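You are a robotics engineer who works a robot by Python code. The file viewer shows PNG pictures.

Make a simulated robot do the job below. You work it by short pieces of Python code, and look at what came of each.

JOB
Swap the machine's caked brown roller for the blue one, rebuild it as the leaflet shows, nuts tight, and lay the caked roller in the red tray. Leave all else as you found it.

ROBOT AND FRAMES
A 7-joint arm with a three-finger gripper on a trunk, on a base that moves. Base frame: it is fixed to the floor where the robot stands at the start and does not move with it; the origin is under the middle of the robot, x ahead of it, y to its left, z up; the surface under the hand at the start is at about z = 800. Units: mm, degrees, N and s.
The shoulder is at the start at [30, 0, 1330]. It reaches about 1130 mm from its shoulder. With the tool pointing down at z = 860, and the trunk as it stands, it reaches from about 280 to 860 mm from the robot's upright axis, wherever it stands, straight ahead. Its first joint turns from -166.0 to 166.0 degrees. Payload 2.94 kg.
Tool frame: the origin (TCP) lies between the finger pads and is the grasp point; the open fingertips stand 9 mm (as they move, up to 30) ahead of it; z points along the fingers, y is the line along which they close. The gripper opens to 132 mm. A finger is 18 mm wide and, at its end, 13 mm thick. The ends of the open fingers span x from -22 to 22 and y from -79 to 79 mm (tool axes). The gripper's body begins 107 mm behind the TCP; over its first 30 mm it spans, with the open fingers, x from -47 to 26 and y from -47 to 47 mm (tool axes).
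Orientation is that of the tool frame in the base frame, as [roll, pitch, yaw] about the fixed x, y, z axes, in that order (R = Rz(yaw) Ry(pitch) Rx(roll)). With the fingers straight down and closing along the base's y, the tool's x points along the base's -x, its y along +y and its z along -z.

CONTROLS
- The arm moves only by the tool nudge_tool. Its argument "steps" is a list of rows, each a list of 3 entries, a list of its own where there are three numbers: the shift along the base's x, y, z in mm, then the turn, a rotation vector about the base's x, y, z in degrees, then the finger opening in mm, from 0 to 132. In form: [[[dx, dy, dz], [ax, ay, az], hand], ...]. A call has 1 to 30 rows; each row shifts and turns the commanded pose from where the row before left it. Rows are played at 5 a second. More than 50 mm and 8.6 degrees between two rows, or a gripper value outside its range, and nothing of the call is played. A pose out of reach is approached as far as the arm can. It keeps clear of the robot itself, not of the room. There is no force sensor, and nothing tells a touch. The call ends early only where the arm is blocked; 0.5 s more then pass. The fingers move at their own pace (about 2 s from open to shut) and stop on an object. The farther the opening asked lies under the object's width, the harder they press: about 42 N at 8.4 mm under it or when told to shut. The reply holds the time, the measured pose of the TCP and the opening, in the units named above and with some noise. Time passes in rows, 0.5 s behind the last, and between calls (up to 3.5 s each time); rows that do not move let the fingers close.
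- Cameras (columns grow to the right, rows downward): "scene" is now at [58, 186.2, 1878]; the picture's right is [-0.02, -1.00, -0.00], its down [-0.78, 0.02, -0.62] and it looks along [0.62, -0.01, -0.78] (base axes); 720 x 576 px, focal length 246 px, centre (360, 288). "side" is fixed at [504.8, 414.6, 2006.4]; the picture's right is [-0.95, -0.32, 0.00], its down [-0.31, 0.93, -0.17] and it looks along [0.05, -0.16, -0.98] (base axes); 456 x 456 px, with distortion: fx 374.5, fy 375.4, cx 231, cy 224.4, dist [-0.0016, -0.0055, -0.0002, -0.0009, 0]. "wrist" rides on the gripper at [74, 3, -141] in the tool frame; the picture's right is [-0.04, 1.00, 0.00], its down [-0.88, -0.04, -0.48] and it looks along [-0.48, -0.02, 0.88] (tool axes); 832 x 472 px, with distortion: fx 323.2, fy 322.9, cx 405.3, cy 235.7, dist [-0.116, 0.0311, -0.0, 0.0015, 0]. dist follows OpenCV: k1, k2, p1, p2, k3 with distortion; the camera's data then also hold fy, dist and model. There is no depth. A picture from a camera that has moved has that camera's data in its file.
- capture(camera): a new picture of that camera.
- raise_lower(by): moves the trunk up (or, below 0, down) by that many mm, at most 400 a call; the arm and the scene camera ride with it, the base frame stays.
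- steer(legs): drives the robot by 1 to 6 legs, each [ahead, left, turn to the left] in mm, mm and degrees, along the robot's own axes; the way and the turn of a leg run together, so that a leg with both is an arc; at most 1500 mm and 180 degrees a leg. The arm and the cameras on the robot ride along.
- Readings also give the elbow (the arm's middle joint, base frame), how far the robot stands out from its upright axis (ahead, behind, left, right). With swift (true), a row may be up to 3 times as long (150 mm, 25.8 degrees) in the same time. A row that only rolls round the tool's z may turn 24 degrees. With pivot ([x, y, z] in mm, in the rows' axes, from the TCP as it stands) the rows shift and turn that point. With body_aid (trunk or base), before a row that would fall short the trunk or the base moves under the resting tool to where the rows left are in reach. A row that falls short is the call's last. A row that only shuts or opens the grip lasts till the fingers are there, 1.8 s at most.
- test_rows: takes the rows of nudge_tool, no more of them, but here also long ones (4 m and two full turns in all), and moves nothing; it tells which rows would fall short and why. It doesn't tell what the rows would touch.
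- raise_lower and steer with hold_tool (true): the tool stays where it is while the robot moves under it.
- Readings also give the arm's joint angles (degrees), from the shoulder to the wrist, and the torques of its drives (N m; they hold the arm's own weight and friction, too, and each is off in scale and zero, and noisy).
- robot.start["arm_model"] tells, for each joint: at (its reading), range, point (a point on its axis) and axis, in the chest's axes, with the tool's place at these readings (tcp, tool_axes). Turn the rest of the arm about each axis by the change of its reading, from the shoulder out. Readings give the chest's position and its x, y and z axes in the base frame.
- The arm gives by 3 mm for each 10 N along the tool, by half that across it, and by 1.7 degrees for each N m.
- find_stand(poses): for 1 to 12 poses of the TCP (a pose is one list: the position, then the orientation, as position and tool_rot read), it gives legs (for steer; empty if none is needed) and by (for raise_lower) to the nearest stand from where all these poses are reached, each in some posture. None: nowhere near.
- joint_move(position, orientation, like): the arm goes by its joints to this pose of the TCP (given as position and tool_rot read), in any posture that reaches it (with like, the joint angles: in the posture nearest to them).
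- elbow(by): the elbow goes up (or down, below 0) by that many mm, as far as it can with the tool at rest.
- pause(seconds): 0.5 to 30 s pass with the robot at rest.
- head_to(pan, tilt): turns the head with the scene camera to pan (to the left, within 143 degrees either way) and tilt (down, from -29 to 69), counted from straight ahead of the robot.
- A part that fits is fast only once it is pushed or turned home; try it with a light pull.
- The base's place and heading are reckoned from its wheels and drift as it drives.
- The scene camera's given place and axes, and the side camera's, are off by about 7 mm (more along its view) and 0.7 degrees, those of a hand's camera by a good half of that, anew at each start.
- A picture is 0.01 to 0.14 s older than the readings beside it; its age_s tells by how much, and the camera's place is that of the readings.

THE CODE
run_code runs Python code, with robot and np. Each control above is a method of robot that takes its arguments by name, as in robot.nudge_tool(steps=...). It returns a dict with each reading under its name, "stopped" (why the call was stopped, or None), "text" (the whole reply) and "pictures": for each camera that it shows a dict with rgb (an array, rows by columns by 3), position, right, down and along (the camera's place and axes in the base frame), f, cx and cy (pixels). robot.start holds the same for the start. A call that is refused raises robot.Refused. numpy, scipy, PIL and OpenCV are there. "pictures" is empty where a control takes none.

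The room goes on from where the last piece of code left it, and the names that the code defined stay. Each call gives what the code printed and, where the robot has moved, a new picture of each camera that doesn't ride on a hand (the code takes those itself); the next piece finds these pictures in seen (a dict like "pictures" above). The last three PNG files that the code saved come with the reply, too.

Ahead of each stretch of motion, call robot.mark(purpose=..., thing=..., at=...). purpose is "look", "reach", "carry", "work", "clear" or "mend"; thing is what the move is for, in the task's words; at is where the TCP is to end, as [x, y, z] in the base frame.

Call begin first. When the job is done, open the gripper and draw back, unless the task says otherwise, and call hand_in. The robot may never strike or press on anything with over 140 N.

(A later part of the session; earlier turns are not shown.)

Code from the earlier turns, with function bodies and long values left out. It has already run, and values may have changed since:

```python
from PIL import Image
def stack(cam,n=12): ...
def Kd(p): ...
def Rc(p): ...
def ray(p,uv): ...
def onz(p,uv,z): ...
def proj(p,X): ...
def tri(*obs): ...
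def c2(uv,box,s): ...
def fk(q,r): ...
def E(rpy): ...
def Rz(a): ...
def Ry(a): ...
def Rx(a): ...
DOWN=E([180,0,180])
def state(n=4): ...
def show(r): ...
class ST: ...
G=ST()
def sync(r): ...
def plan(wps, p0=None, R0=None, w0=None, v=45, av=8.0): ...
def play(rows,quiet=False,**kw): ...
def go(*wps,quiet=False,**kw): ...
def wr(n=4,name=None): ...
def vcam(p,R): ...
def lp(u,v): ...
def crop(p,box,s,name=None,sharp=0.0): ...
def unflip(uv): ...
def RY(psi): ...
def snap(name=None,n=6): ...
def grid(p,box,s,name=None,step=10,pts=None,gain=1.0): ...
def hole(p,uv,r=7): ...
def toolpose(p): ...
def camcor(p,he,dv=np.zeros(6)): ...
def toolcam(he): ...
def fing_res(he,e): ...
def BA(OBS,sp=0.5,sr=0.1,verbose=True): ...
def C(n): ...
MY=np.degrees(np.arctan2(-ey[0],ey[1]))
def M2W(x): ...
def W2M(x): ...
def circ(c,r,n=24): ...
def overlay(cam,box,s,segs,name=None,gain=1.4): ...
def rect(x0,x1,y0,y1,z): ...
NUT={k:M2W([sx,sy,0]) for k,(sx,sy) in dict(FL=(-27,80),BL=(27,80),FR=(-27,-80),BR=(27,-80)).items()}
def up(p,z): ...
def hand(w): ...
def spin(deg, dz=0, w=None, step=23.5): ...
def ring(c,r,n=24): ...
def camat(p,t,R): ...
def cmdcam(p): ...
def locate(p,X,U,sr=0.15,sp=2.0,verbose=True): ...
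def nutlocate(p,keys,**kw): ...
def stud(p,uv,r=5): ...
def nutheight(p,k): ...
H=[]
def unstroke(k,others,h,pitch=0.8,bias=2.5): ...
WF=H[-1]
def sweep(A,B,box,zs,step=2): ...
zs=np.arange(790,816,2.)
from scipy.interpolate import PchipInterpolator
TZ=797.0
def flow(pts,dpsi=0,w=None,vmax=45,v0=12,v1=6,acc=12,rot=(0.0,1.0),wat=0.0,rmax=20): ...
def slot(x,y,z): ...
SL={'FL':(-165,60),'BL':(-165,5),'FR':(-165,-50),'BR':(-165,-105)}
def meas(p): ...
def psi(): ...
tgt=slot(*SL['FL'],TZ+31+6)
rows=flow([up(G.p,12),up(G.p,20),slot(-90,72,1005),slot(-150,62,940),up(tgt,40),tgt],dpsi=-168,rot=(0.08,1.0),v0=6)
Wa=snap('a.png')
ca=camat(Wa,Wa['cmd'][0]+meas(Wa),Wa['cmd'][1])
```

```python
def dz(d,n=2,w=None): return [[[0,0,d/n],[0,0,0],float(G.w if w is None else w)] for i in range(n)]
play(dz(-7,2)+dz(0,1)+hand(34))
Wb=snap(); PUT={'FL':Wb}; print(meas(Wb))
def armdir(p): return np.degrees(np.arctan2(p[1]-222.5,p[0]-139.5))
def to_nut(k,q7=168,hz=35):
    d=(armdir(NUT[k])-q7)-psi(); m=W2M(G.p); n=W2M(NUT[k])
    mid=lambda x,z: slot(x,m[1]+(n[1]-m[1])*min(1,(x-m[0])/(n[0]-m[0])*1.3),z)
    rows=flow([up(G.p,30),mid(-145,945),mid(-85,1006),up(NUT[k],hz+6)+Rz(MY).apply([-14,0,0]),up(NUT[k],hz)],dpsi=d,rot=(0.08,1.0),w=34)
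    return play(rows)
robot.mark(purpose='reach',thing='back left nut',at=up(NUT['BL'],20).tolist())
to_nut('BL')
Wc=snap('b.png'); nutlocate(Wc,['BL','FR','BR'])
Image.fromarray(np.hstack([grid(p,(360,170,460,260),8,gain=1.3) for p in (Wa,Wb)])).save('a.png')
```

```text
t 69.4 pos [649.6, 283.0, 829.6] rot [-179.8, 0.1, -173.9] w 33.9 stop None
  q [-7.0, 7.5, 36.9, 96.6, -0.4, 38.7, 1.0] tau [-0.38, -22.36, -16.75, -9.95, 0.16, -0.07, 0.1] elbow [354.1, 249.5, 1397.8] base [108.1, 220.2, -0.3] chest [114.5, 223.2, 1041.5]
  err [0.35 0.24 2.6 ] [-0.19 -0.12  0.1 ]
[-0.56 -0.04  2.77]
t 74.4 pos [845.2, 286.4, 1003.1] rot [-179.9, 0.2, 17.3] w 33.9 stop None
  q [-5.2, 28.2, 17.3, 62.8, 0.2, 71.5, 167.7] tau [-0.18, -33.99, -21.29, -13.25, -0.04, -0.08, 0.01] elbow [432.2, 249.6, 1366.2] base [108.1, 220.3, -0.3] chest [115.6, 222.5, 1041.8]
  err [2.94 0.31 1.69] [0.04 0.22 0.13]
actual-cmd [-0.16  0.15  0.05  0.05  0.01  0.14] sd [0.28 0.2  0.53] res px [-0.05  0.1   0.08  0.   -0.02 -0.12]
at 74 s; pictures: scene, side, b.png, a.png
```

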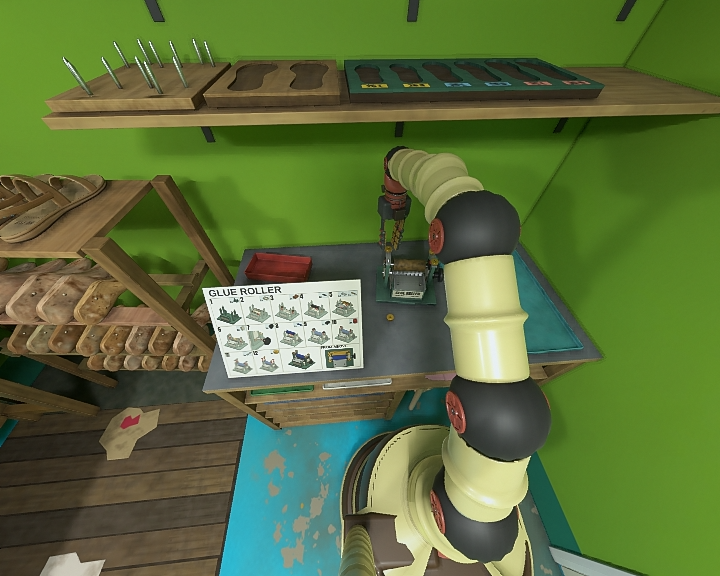

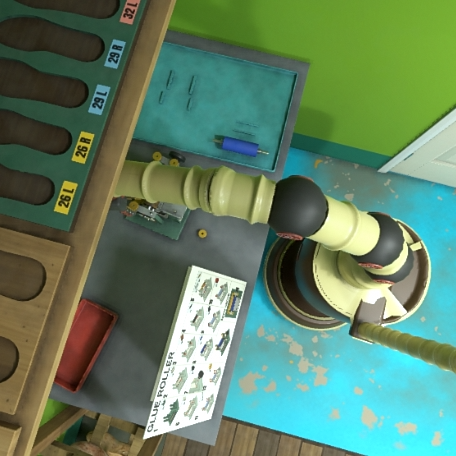

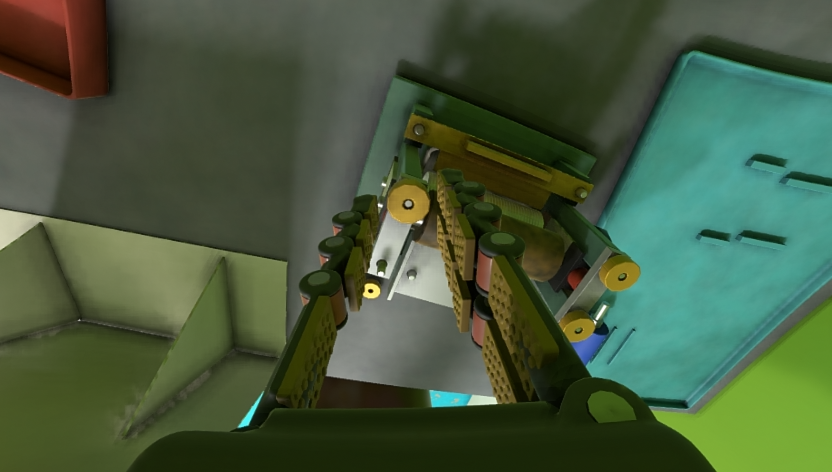

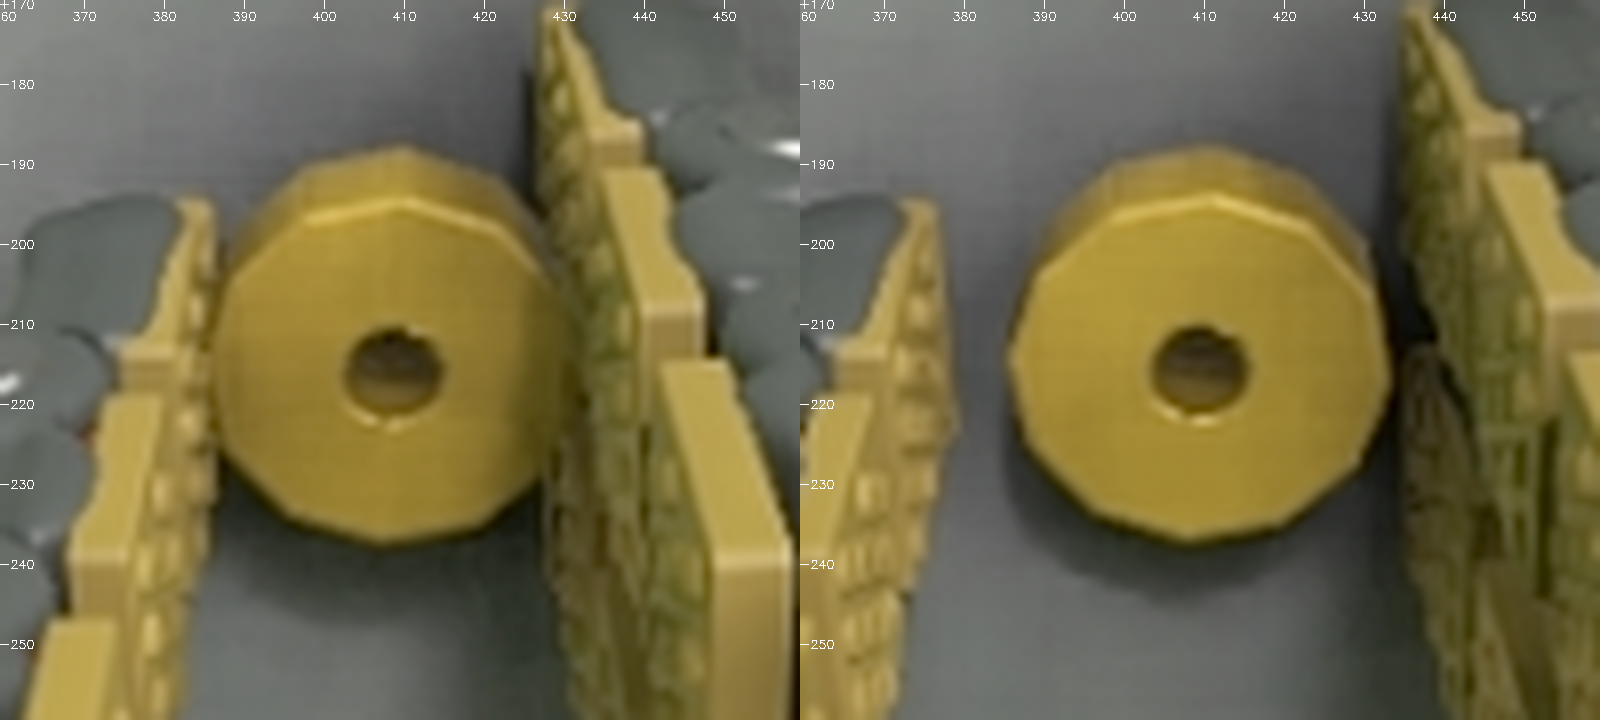

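```python
def report(k,others):
    p=snap(n=3); x=nutlocate(p,others,verbose=False); hh,u=nutheight(p,k)
    print('h',round(hh,2),'dx',x,'uv',u,'tau',G.r['joint torques'],'w',G.r['gripper_width'],'q7',G.r['joint angles'][6],'chest',G.r['chest position'])
    H.append(p); return hh,x
def moveto(p,n): d=(np.array(p)-G.p)/n; return [[d.tolist(),[0,0,0],float(G.w)] for i in range(n)]
k='BL'
play(moveto(up(NUT[k],20),3),quiet=True)
robot.mark(purpose='work',thing='back left nut',at=G.p.tolist())
play(hand(14)+spin(12,0,14,6)+spin(324,0.75,14,24),quiet=True); report(k,['FR','BR'])
for i in range(3):
    play(hand(34)+spin(-336,0,34,24)+hand(14)+spin(336,0.75,14,24),quiet=True); report(k,['FR','BR'])
play(hand(34)+spin(-336,0,34,24)+hand(14)+spin(168,3.2,14,24),quiet=True); report(k,['FR','BR'])
Image.fromarray(np.hstack([grid(p,(375,180,440,250),6) for p in H[-5:]])).save('a.png')
Image.fromarray(H[-1]['rgb']).save('b.png')
```

```text
h -1.61 dx [ 0.11 -0.34  0.05  0.01  0.08  0.09] uv [407.17 213.53] tau [0.37, -34.11, -22.16, -13.88, 0.07, -0.18, 0.08] w 23.9 q7 -168.7 chest [115.5, 222.4, 1041.8]
h -0.71 dx [ 0.18  0.38 -0.22  0.01  0.02  0.02] uv [408.62 213.8 ] tau [1.75, -34.47, -22.15, -14.07, -0.77, -0.11, 0.1] w 24.6 q7 -168.6 chest [115.6, 222.9, 1041.8]
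h -0.03 dx [ 0.15 -0.3   1.06 -0.01  0.08  0.07] uv [407.18 212.9 ] tau [1.02, -33.93, -22.52, -14.45, -0.38, -0.98, 0.06] w 24.0 q7 -168.7 chest [115.1, 223.0, 1041.1]
h 0.99 dx [ 0.42  0.38  1.01 -0.01  0.07  0.06] uv [408.61 213.38] tau [2.09, -34.32, -21.94, -14.26, -0.5, 0.21, 0.06] w 24.7 q7 -168.7 chest [116.2, 224.0, 1041.6]
h 7.18 dx [ 0.33 -0.45  4.37 -0.07  0.01  0.02] uv [407.57 212.1 ] tau [1.2, -34.31, -20.99, -13.64, -0.04, 0.24, 0.16] w 23.8 q7 0.0 chest [116.2, 223.7, 1041.6]
at 111 s; pictures: scene, side, a.png, b.png
```

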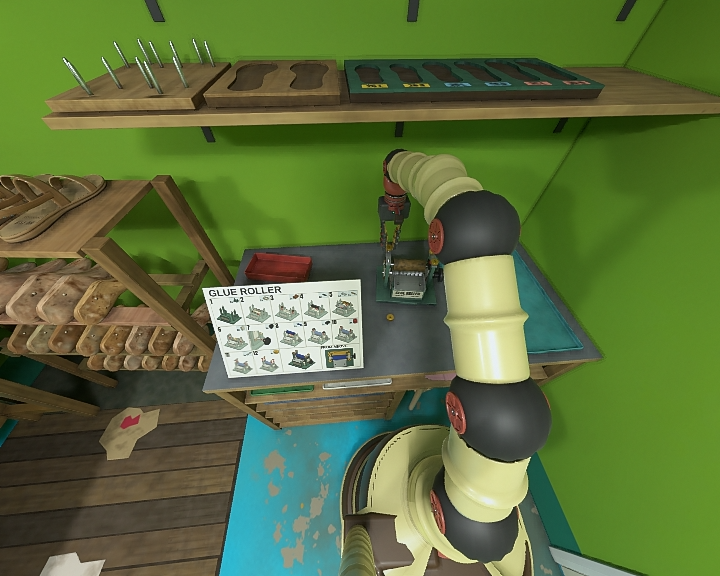

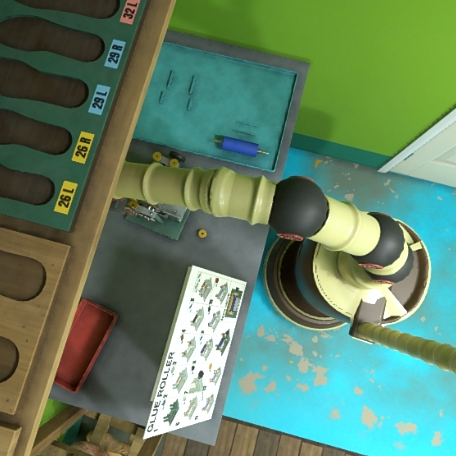

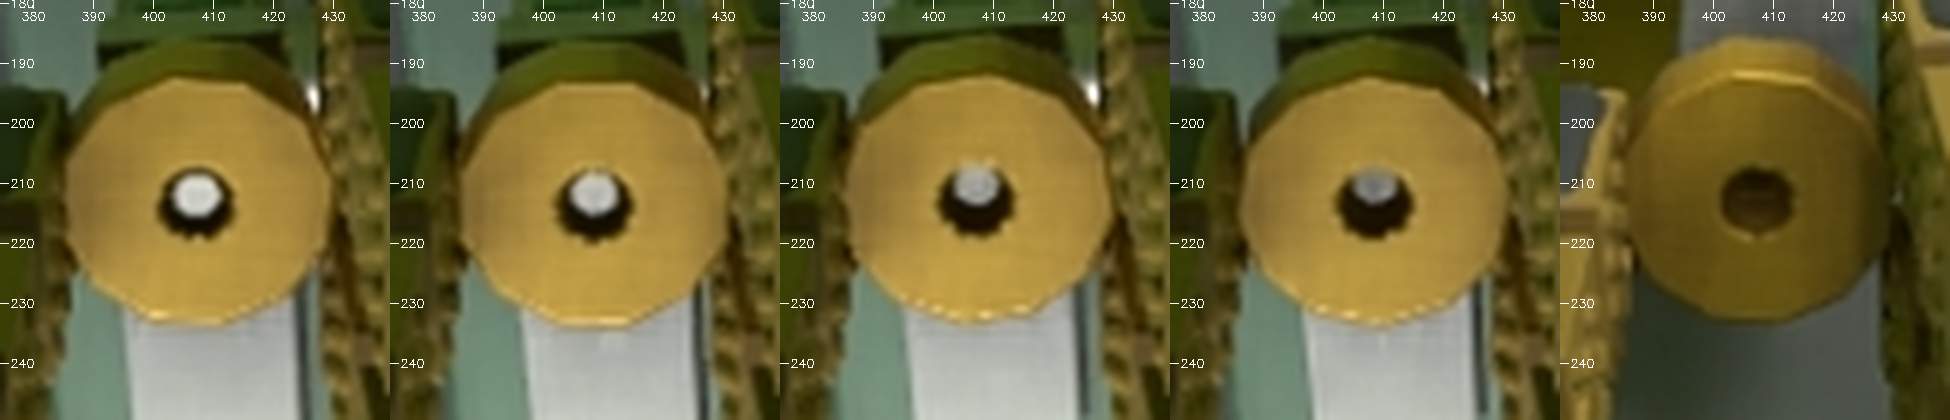

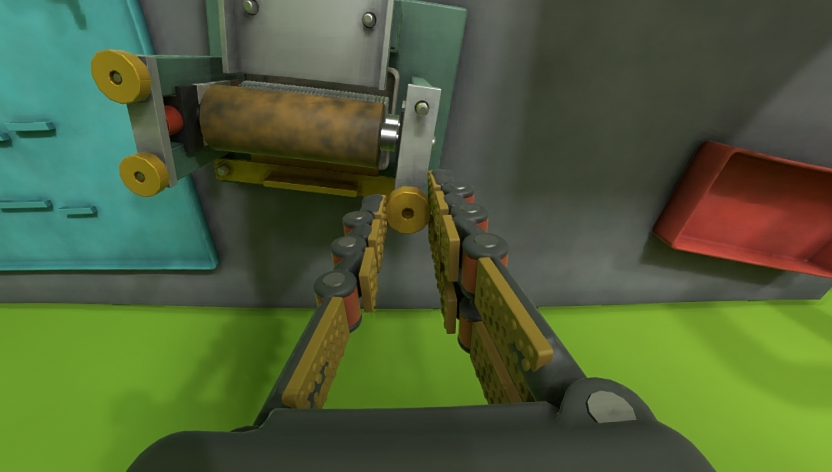

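```python
def carry_nut(k,zt,dpsi):
    tgt=slot(*SL[k],zt); m=W2M(G.p); y1=SL[k][1]
    robot.mark(purpose='carry',thing='nut',at=tgt.tolist())
    rows=flow([up(G.p,10),up(G.p,19),slot(min(m[0]-45,-40),m[1]+(y1-m[1])*.15,1013),slot(-100,m[1]+(y1-m[1])*.6,1000),slot(-153,y1,935),up(tgt,40),tgt],dpsi=dpsi,rot=(0.12,.92),v0=6,v1=3)
    play(rows+dz(0,1)+hand(34))
    p=snap(); PUT[k]=p; print(meas(p),hole(p,(408,214),10)); return p
carry_nut('BL',833,0)
Image.fromarray(PUT['BL']['rgb']).save('b.png')
Image.fromarray(np.hstack([grid(p,(360,170,460,260),8,gain=1.5) for p in (H[-1],PUT['BL'])])).save('a.png')
```

```text
t 114.6 pos [644.7, 227.3, 836.4] rot [-179.6, 0.2, -174.9] w 33.8 stop None
  q [-0.8, 6.7, 36.8, 98.0, -0.6, 38.2, -4.0] tau [0.48, -23.09, -18.13, -10.39, -0.01, 0.08, 0.09] elbow [350.9, 224.8, 1403.9] base [108.1, 220.3, -0.3] chest [115.0, 222.1, 1048.5]
  err [ 0.21 -0.67  3.4 ] [-0.38 -0.23 -0.07]
[-0.   -0.3   3.75] [408.62 207.96]
at 115 s; pictures: scene, side, b.png, a.png
```

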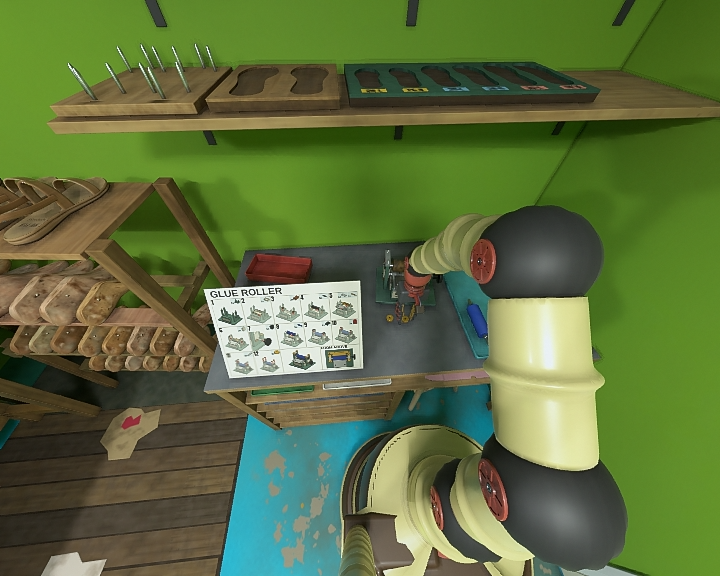

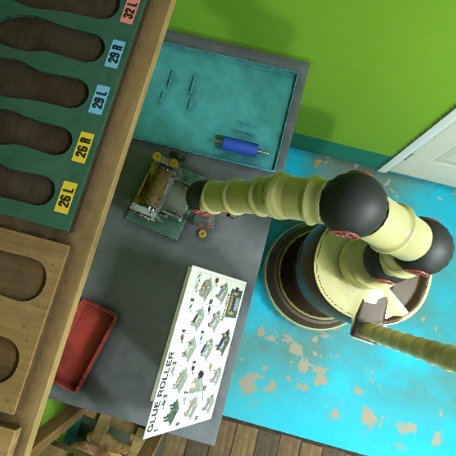

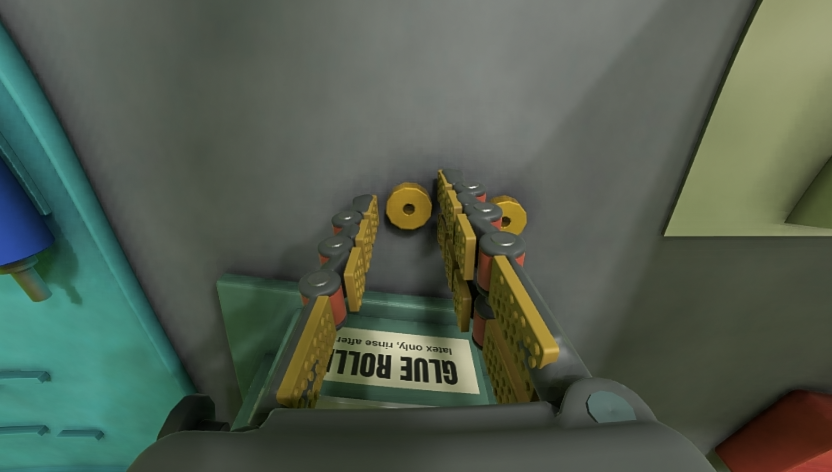

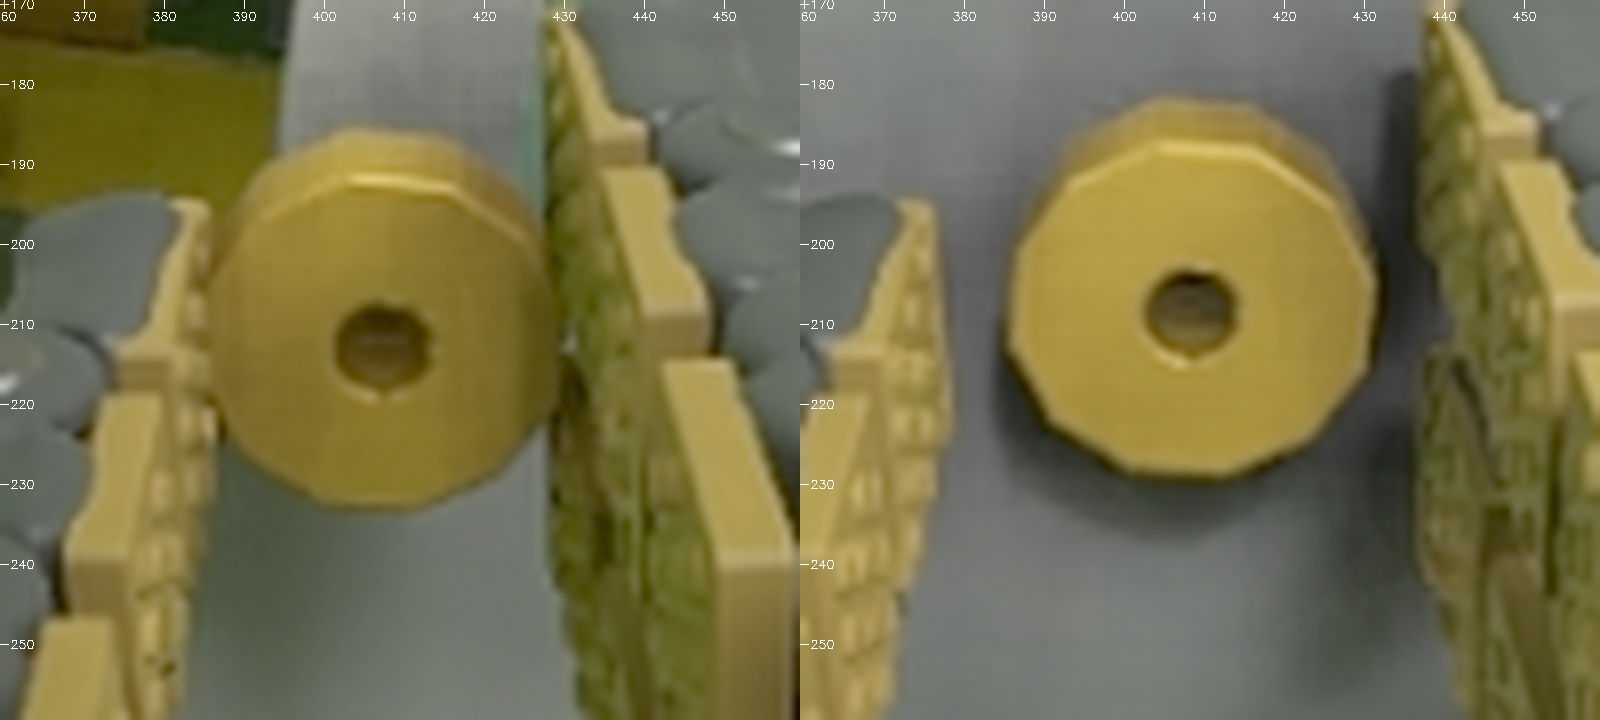

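```python
G.p=G.p+[0,0,3.0]
robot.mark(purpose='reach',thing='front right nut',at=up(NUT['FR'],20).tolist())
to_nut('FR',q7=0)
Wd=snap('b.png'); print(meas(Wd)); nutlocate(Wd,['FR','BR'])
grid(Wd,(330,110,720,330),4,'a.png',gain=1.4);
```

```text
t 117.8 pos [775.2, 129.9, 1001.9] rot [-179.8, 0.0, 172.0] w 33.8 stop None
  q [8.3, 17.9, 21.6, 75.3, -0.1, 64.9, -0.2] tau [-0.13, -29.46, -20.74, -14.06, 0.05, 0.1, 0.09] elbow [378.2, 185.5, 1409.8] base [108.1, 220.3, -0.3] chest [116.4, 221.6, 1048.0]
  err [ 0.57 -1.45  0.49] [-0.2   0.03  0.17]
[ 0.57 -1.48  0.03]
actual-cmd [-0.12 -1.91 -0.41 -0.01  0.01  0.1 ] sd [0.49 0.18 0.92] res px [-0.28  0.05  0.29 -0.06]
at 118 s; pictures: scene, side, b.png, a.png
```

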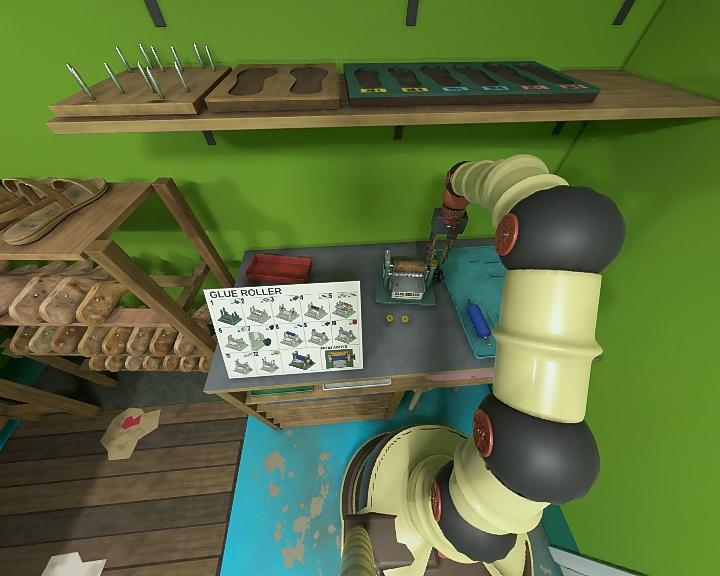

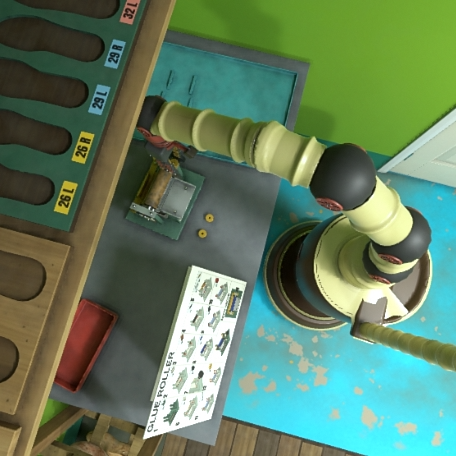

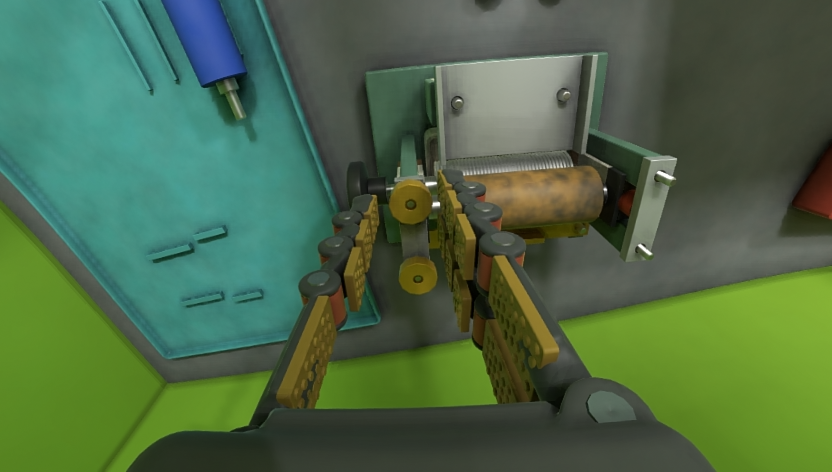

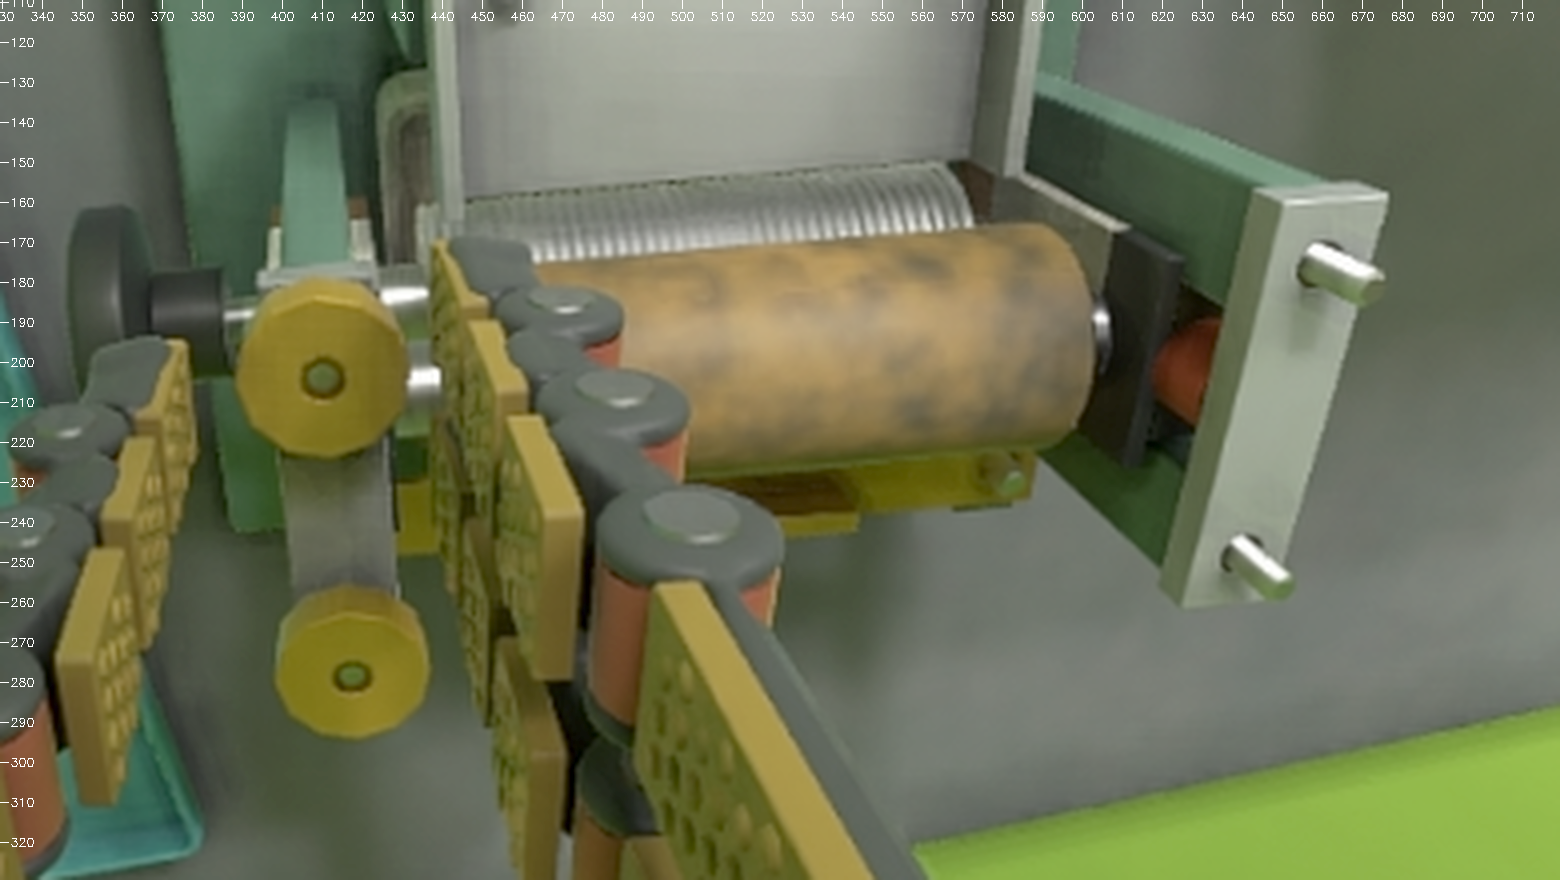

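```python
G.p=G.p+[0,-1.8,0]
def unscrew(k,others,name):
    play(moveto(up(NUT[k],20),3),quiet=True)
    robot.mark(purpose='work',thing=name,at=G.p.tolist())
    play(hand(14)+spin(12,0,14,6)+spin(156,0.37,14,24),quiet=True); report(k,others)
    for i in range(4):
        back=hand(34)+spin(-336,0,34,24)+hand(14)
        if i<3: play(back+spin(336,0.75,14,24),quiet=True)
        else: play(back+spin(264,0.6,14,24)+spin(72,3.0,14,24),quiet=True)
        report(k,others)
    Image.fromarray(np.hstack([grid(p,(375,180,440,250),6,gain=1.3) for p in H[-5:]])).save('a.png')
    Image.fromarray(H[-1]['rgb']).save('b.png')
unscrew('FR',['BR'],'front right nut'); print(meas(H[-1]))
```

```text
h 0.87 dx [ 0.88  0.33 -0.05  0.   -0.    0.  ] uv [409.02 216.72] tau [-1.78, -32.16, -20.8, -12.77, 0.36, 0.92, 0.01] w 23.9 q7 -168.1 chest [117.0, 221.7, 1047.7]
h 1.0 dx [ 0.08 -0.07 -0.02 -0.   -0.   -0.  ] uv [407.24 215.25] tau [-1.82, -30.96, -21.63, -13.69, 0.66, 0.19, -0.01] w 23.9 q7 -168.4 chest [116.2, 221.8, 1048.3]
h 1.18 dx [ 0.17  1.08  0.13  0.   -0.    0.01] uv [408.88 214.12] tau [-0.69, -30.37, -20.92, -13.87, 0.25, -0.15, 0.04] w 24.5 q7 -168.7 chest [116.0, 222.1, 1048.3]
h 1.38 dx [ 0.14  0.19  0.01  0.   -0.    0.  ] uv [407.32 214.29] tau [-1.14, -30.18, -20.62, -13.8, 0.61, 0.08, -0.05] w 24.1 q7 -168.3 chest [115.9, 221.8, 1048.3]
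h 6.88 dx [ 0.01  1.52  0.2   0.   -0.    0.01] uv [408.92 214.59] tau [-0.27, -30.38, -20.36, -12.73, 0.28, 0.47, 0.03] w 24.4 q7 -168.5 chest [116.3, 222.2, 1048.3]
[0.9  0.37 3.11]
at 155 s; pictures: scene, side, a.png, b.png
```

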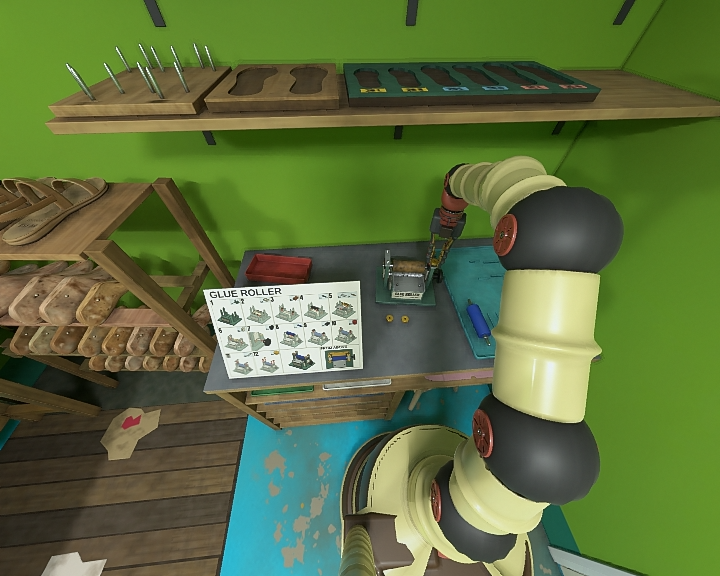

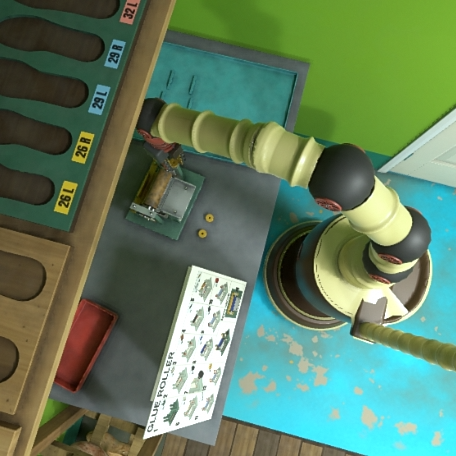

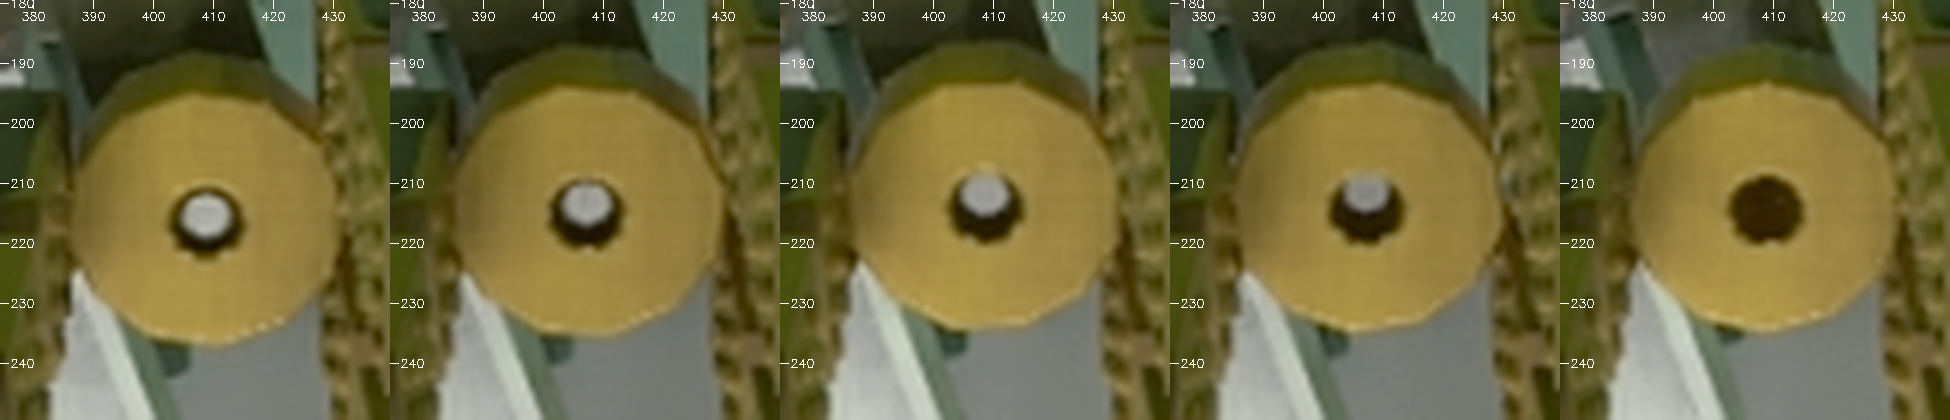

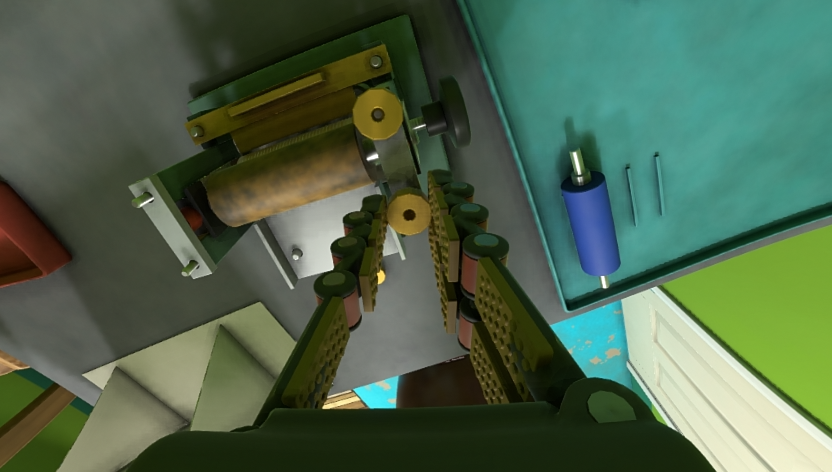

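```python
def carry_nut(k,dpsi,name):
    p=H[-1]; G.p=G.p+[0,0,meas(p)[2]]
    dep=20+(214.9-hole(p,(408,214),10)[1])/0.76
    zt=max(797.6+12+dep,828.5); print('dep',dep,'zt',zt)
    tgt=slot(*SL[k],zt+5); m=W2M(G.p); y1=SL[k][1]
    robot.mark(purpose='carry',thing=name,at=up(tgt,-5).tolist())
    rows=flow([up(G.p,10),up(G.p,18),slot(min(m[0]-45,-40),m[1]+(y1-m[1])*.15,1014),slot(-100,m[1]+(y1-m[1])*.6,1000),slot(-153,y1,935),up(tgt,40),tgt],dpsi=dpsi,rot=(0.12,1),v0=6,v1=5)
    play(rows,quiet=True); p=snap(n=1); e=meas(p); print(e); G.p=G.p+[0,0,e[2]]
    play(dz(zt-G.p[2],2)+dz(0,1)+hand(34))
    p=snap(); PUT[k]=p; print(meas(p),hole(p,(408,214),10)); return p
carry_nut('FR',-84,'front right nut')
Image.fromarray(np.hstack([grid(p,(360,170,460,260),8,gain=1.5) for p in (H[-1],PUT['FR'])])).save('a.png')
robot.mark(purpose='reach',thing='back right nut',at=up(NUT['BR'],20).tolist())
to_nut('BR',q7=0)
We=snap('b.png'); print(meas(We)); nutlocate(We,['BR'])
```

```text
dep 20.407605671960976 zt 830.007605671961
[-0.37 -0.96 -1.18]
t 158.5 pos [639.9, 172.8, 832.0] rot [-179.6, 0.2, -103.9] w 34.1 stop None
  q [5.6, 6.5, 37.2, 98.6, 0.4, 37.1, -82.0] tau [0.14, -23.22, -17.77, -9.25, 0.03, 0.12, 0.04] elbow [348.2, 200.2, 1402.4] base [108.1, 220.3, -0.3] chest [114.8, 222.0, 1048.5]
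  err [ 0.16 -0.37  1.99] [ 0.1  -0.44  0.27]
[-0.17  0.17  1.67] [409.02 214.13]
t 161.2 pos [827.9, 127.2, 1003.7] rot [-179.7, 0.0, 172.0] w 34.1 stop None
  q [7.7, 26.2, 18.2, 65.9, -0.3, 69.2, 0.2] tau [0.69, -32.79, -21.26, -13.83, 0.17, -0.09, 0.06] elbow [424.0, 185.1, 1381.8] base [108.1, 220.3, -0.3] chest [117.2, 221.2, 1048.0]
  err [-0.53  0.51  2.29] [-0.3   0.04 -0.08]
[-1.7   0.68  1.91]
actual-cmd [-0.74  0.21 -0.33  0.    0.   -0.  ] sd [0.8  0.24 1.84] res px [ 0.   -0.01]
at 161 s; pictures: scene, side, a.png, b.png
```

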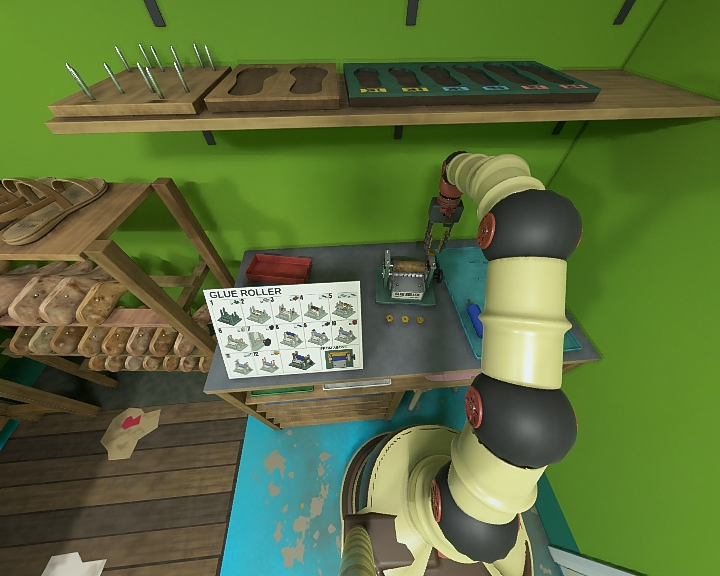

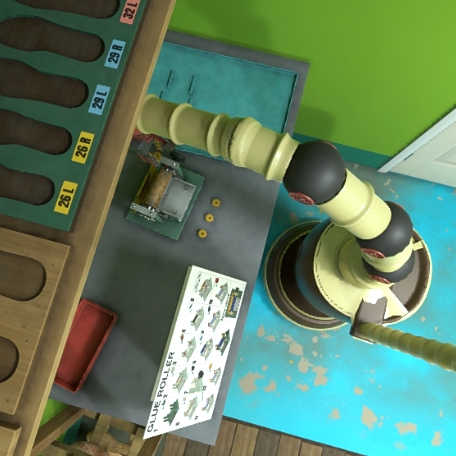

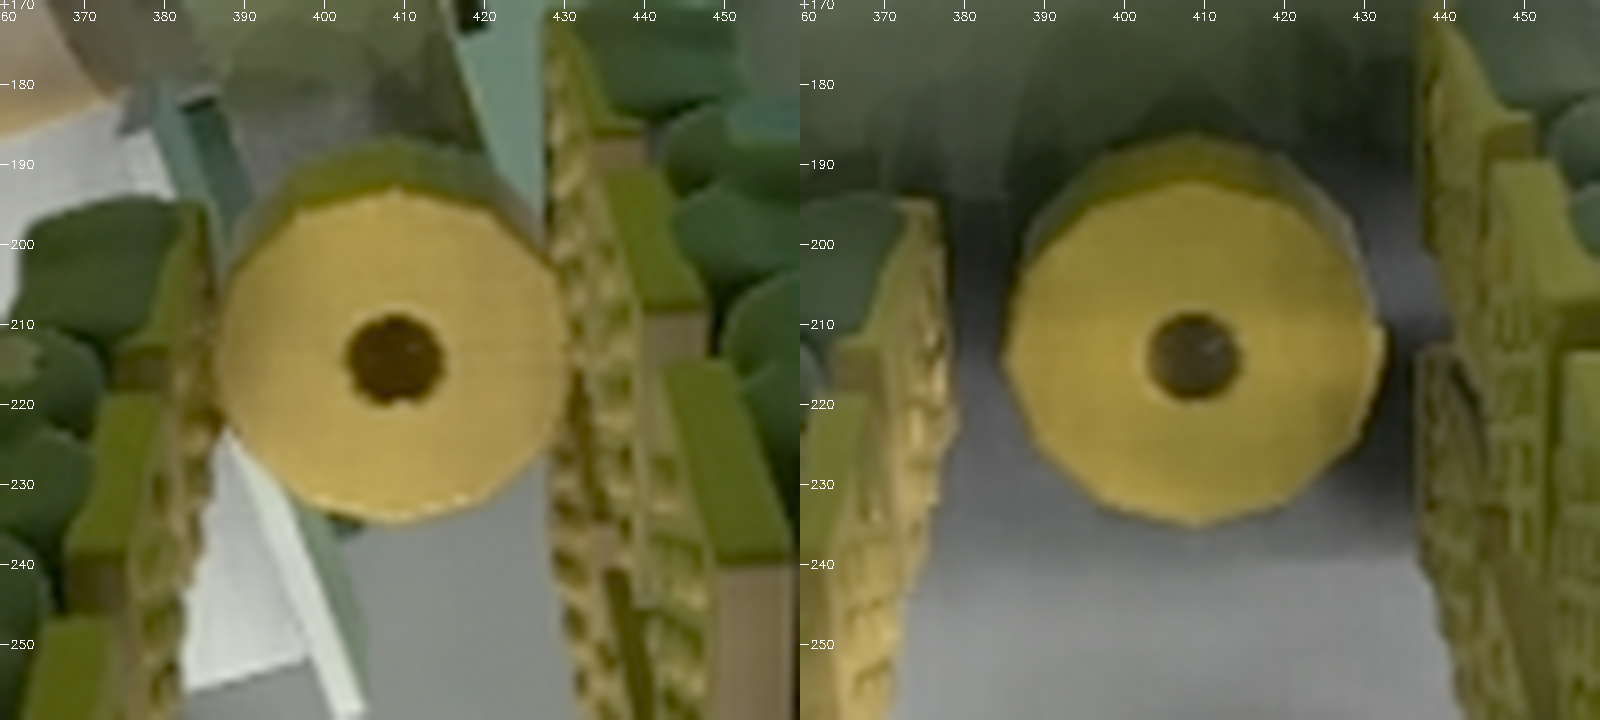

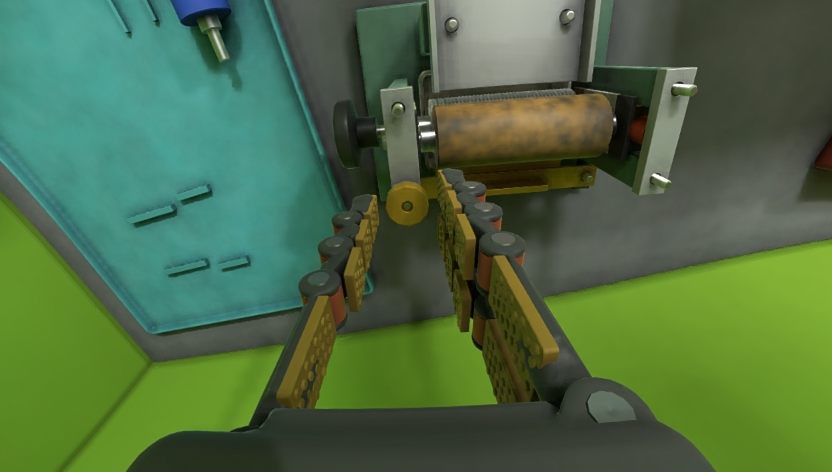

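```python
G.p=G.p+[-1.5,0.3,1.6]
def report(k,others):
    p=snap(n=3); u=hole(p,(407.5,215),10)
    print('meas',meas(p),'uv',u,'tau',G.r['joint torques'],'w',G.r['gripper_width'],'q7',G.r['joint angles'][6],'chest',G.r['chest position'])
    H.append(p)
unscrew('BR',[],'back right nut')
```

```text
meas [ 1.47  0.08 -1.16] uv [408.83 215.45] tau [-0.91, -33.49, -22.69, -15.6, 0.21, -1.08, 0.03] w 24.3 q7 -168.4 chest [115.4, 222.4, 1048.3]
meas [ 1.66 -1.37 -1.44] uv [407.6 218.3] tau [-0.89, -34.86, -22.33, -14.73, 0.44, 0.03, 0.08] w 24.1 q7 -168.6 chest [116.1, 221.5, 1047.8]
meas [1.92 0.4  1.31] uv [408.99 216.48] tau [-0.57, -33.43, -21.38, -12.84, 0.0, 0.73, 0.03] w 24.4 q7 -168.4 chest [116.3, 222.0, 1047.8]
meas [ 2.55 -0.67  1.13] uv [407.77 216.81] tau [-1.23, -34.27, -21.97, -13.87, 0.87, -0.11, 0.07] w 24.2 q7 -168.5 chest [115.7, 221.5, 1047.8]
meas [2.14 0.58 2.29] uv [409.06 216.19] tau [0.64, -33.07, -21.27, -13.28, 0.07, 0.29, 0.11] w 24.4 q7 -168.3 chest [116.0, 222.0, 1047.8]
at 199 s; pictures: scene, side, a.png, b.png
```

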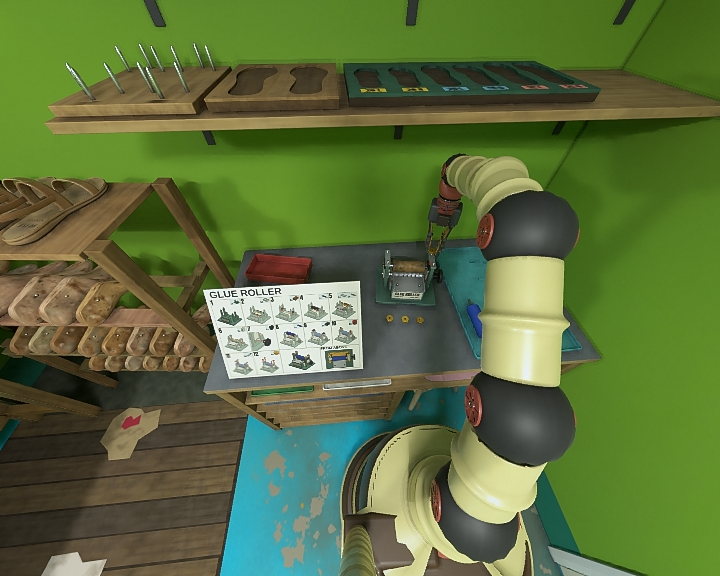

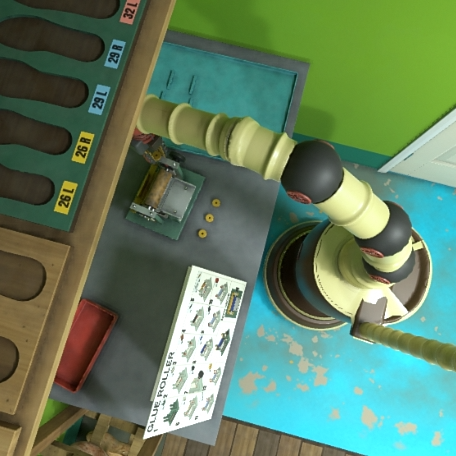

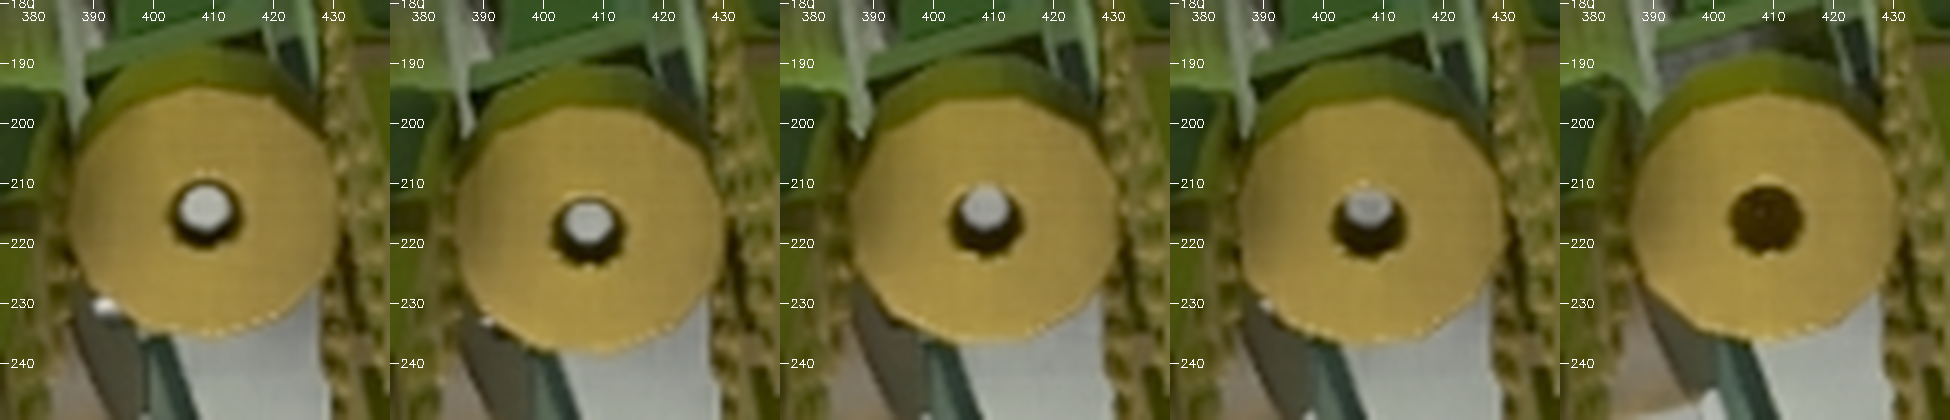

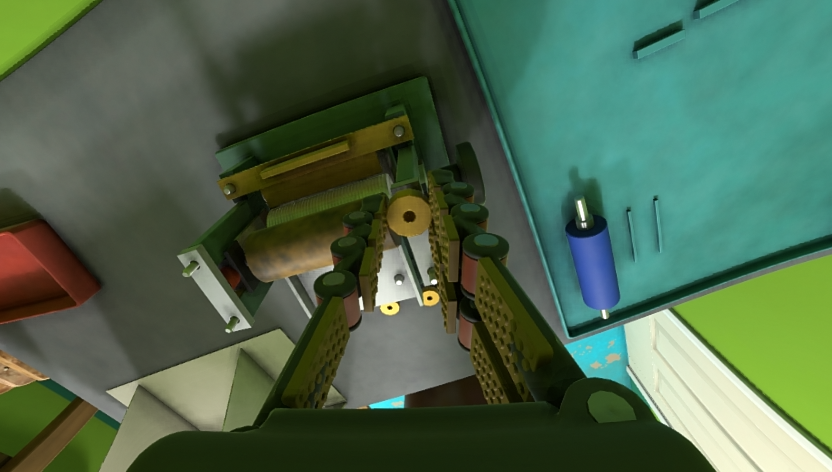

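```python
def carry_nut(k,dpsi,name):
    p=H[-1]; G.p=G.p+[0,0,meas(p)[2]*.7]
    dep=20+(214.9-hole(p,(408,214),10)[1])/0.76
    zt=max(798.6+12+dep,829.5); print('dep',dep,'zt',zt)
    tgt=slot(*SL[k],zt+5); m=W2M(G.p); y1=SL[k][1]
    robot.mark(purpose='carry',thing=name,at=up(tgt,-5).tolist())
    rows=flow([up(G.p,10),up(G.p,18),slot(min(m[0]-45,-40),m[1]+(y1-m[1])*.15,1014),slot(-100,m[1]+(y1-m[1])*.6,1000),slot(-153,y1,935),up(tgt,40),tgt],dpsi=dpsi,rot=(0.12,1),v0=6,v1=5)
    play(rows,quiet=True); p=snap(n=1); e=meas(p); print(e); G.p=G.p+[0,0,e[2]*.5]
    play(dz(zt-G.p[2],2)+dz(0,1)+hand(34))
    p=snap(); PUT[k]=p; print(meas(p),hole(p,(408,214),10)); return p
carry_nut('BR',-84,'back right nut')
Image.fromarray(np.hstack([grid(p,(360,170,460,260),8,gain=1.5) for p in (H[-1],PUT['BR'])])).save('a.png')
def to_machine(tx,ty,tz,ps,w,lift=30):
    d=ps-psi(); m=W2M(G.p); T=M2W([tx,ty,tz])
    mid=lambda x,z: slot(x,m[1]+(ty-m[1])*min(1,(x-m[0])/(tx-m[0])*1.3),z)
    zz=max(T[2],1004)
    rows=flow([up(G.p,lift),mid(min(-145,m[0]+50),945),mid(-85,zz+3),slot(tx-18,ty,zz+5),T],dpsi=d,rot=(0.08,1.0),w=w,wat=0.2)
    return play(rows)
robot.mark(purpose='reach',thing='right bar',at=M2W([0,-80,12.5]).tolist())
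to_machine(0,-80,35,MY,34)
Wf=snap('b.png'); print(meas(Wf))
```

```text
dep 18.297249673936076 zt 829.5
[0.37 0.11 2.65]
t 202.8 pos [637.3, 117.4, 830.2] rot [-179.7, -0.1, -103.7] w 34.0 stop None
  q [11.9, 7.4, 37.1, 97.7, 0.1, 37.3, -88.3] tau [-0.09, -24.12, -17.1, -9.52, 0.01, -0.04, -0.03] elbow [347.5, 177.4, 1404.6] base [108.1, 220.3, -0.3] chest [115.3, 221.0, 1047.8]
  err [ 2.32 -0.98  0.7 ] [-0.17 -0.27  0.22]
[ 0.97 -0.9   0.43] [408.85 216.75]
t 205.5 pos [802.9, 127.9, 1001.3] rot [-179.9, 0.5, 175.2] w 34.0 stop None
  q [8.0, 21.8, 20.1, 70.8, 0.1, 66.6, -3.3] tau [0.71, -31.25, -20.75, -13.66, 0.11, 0.05, -0.04] elbow [400.6, 182.6, 1396.7] base [108.1, 220.3, -0.3] chest [115.7, 223.2, 1048.9]
  err [ 1.37 -1.12 -0.11] [-0.14 -0.49  0.16]
[ 0.93 -0.3   0.07]
at 206 s; pictures: scene, side, a.png, b.png
```

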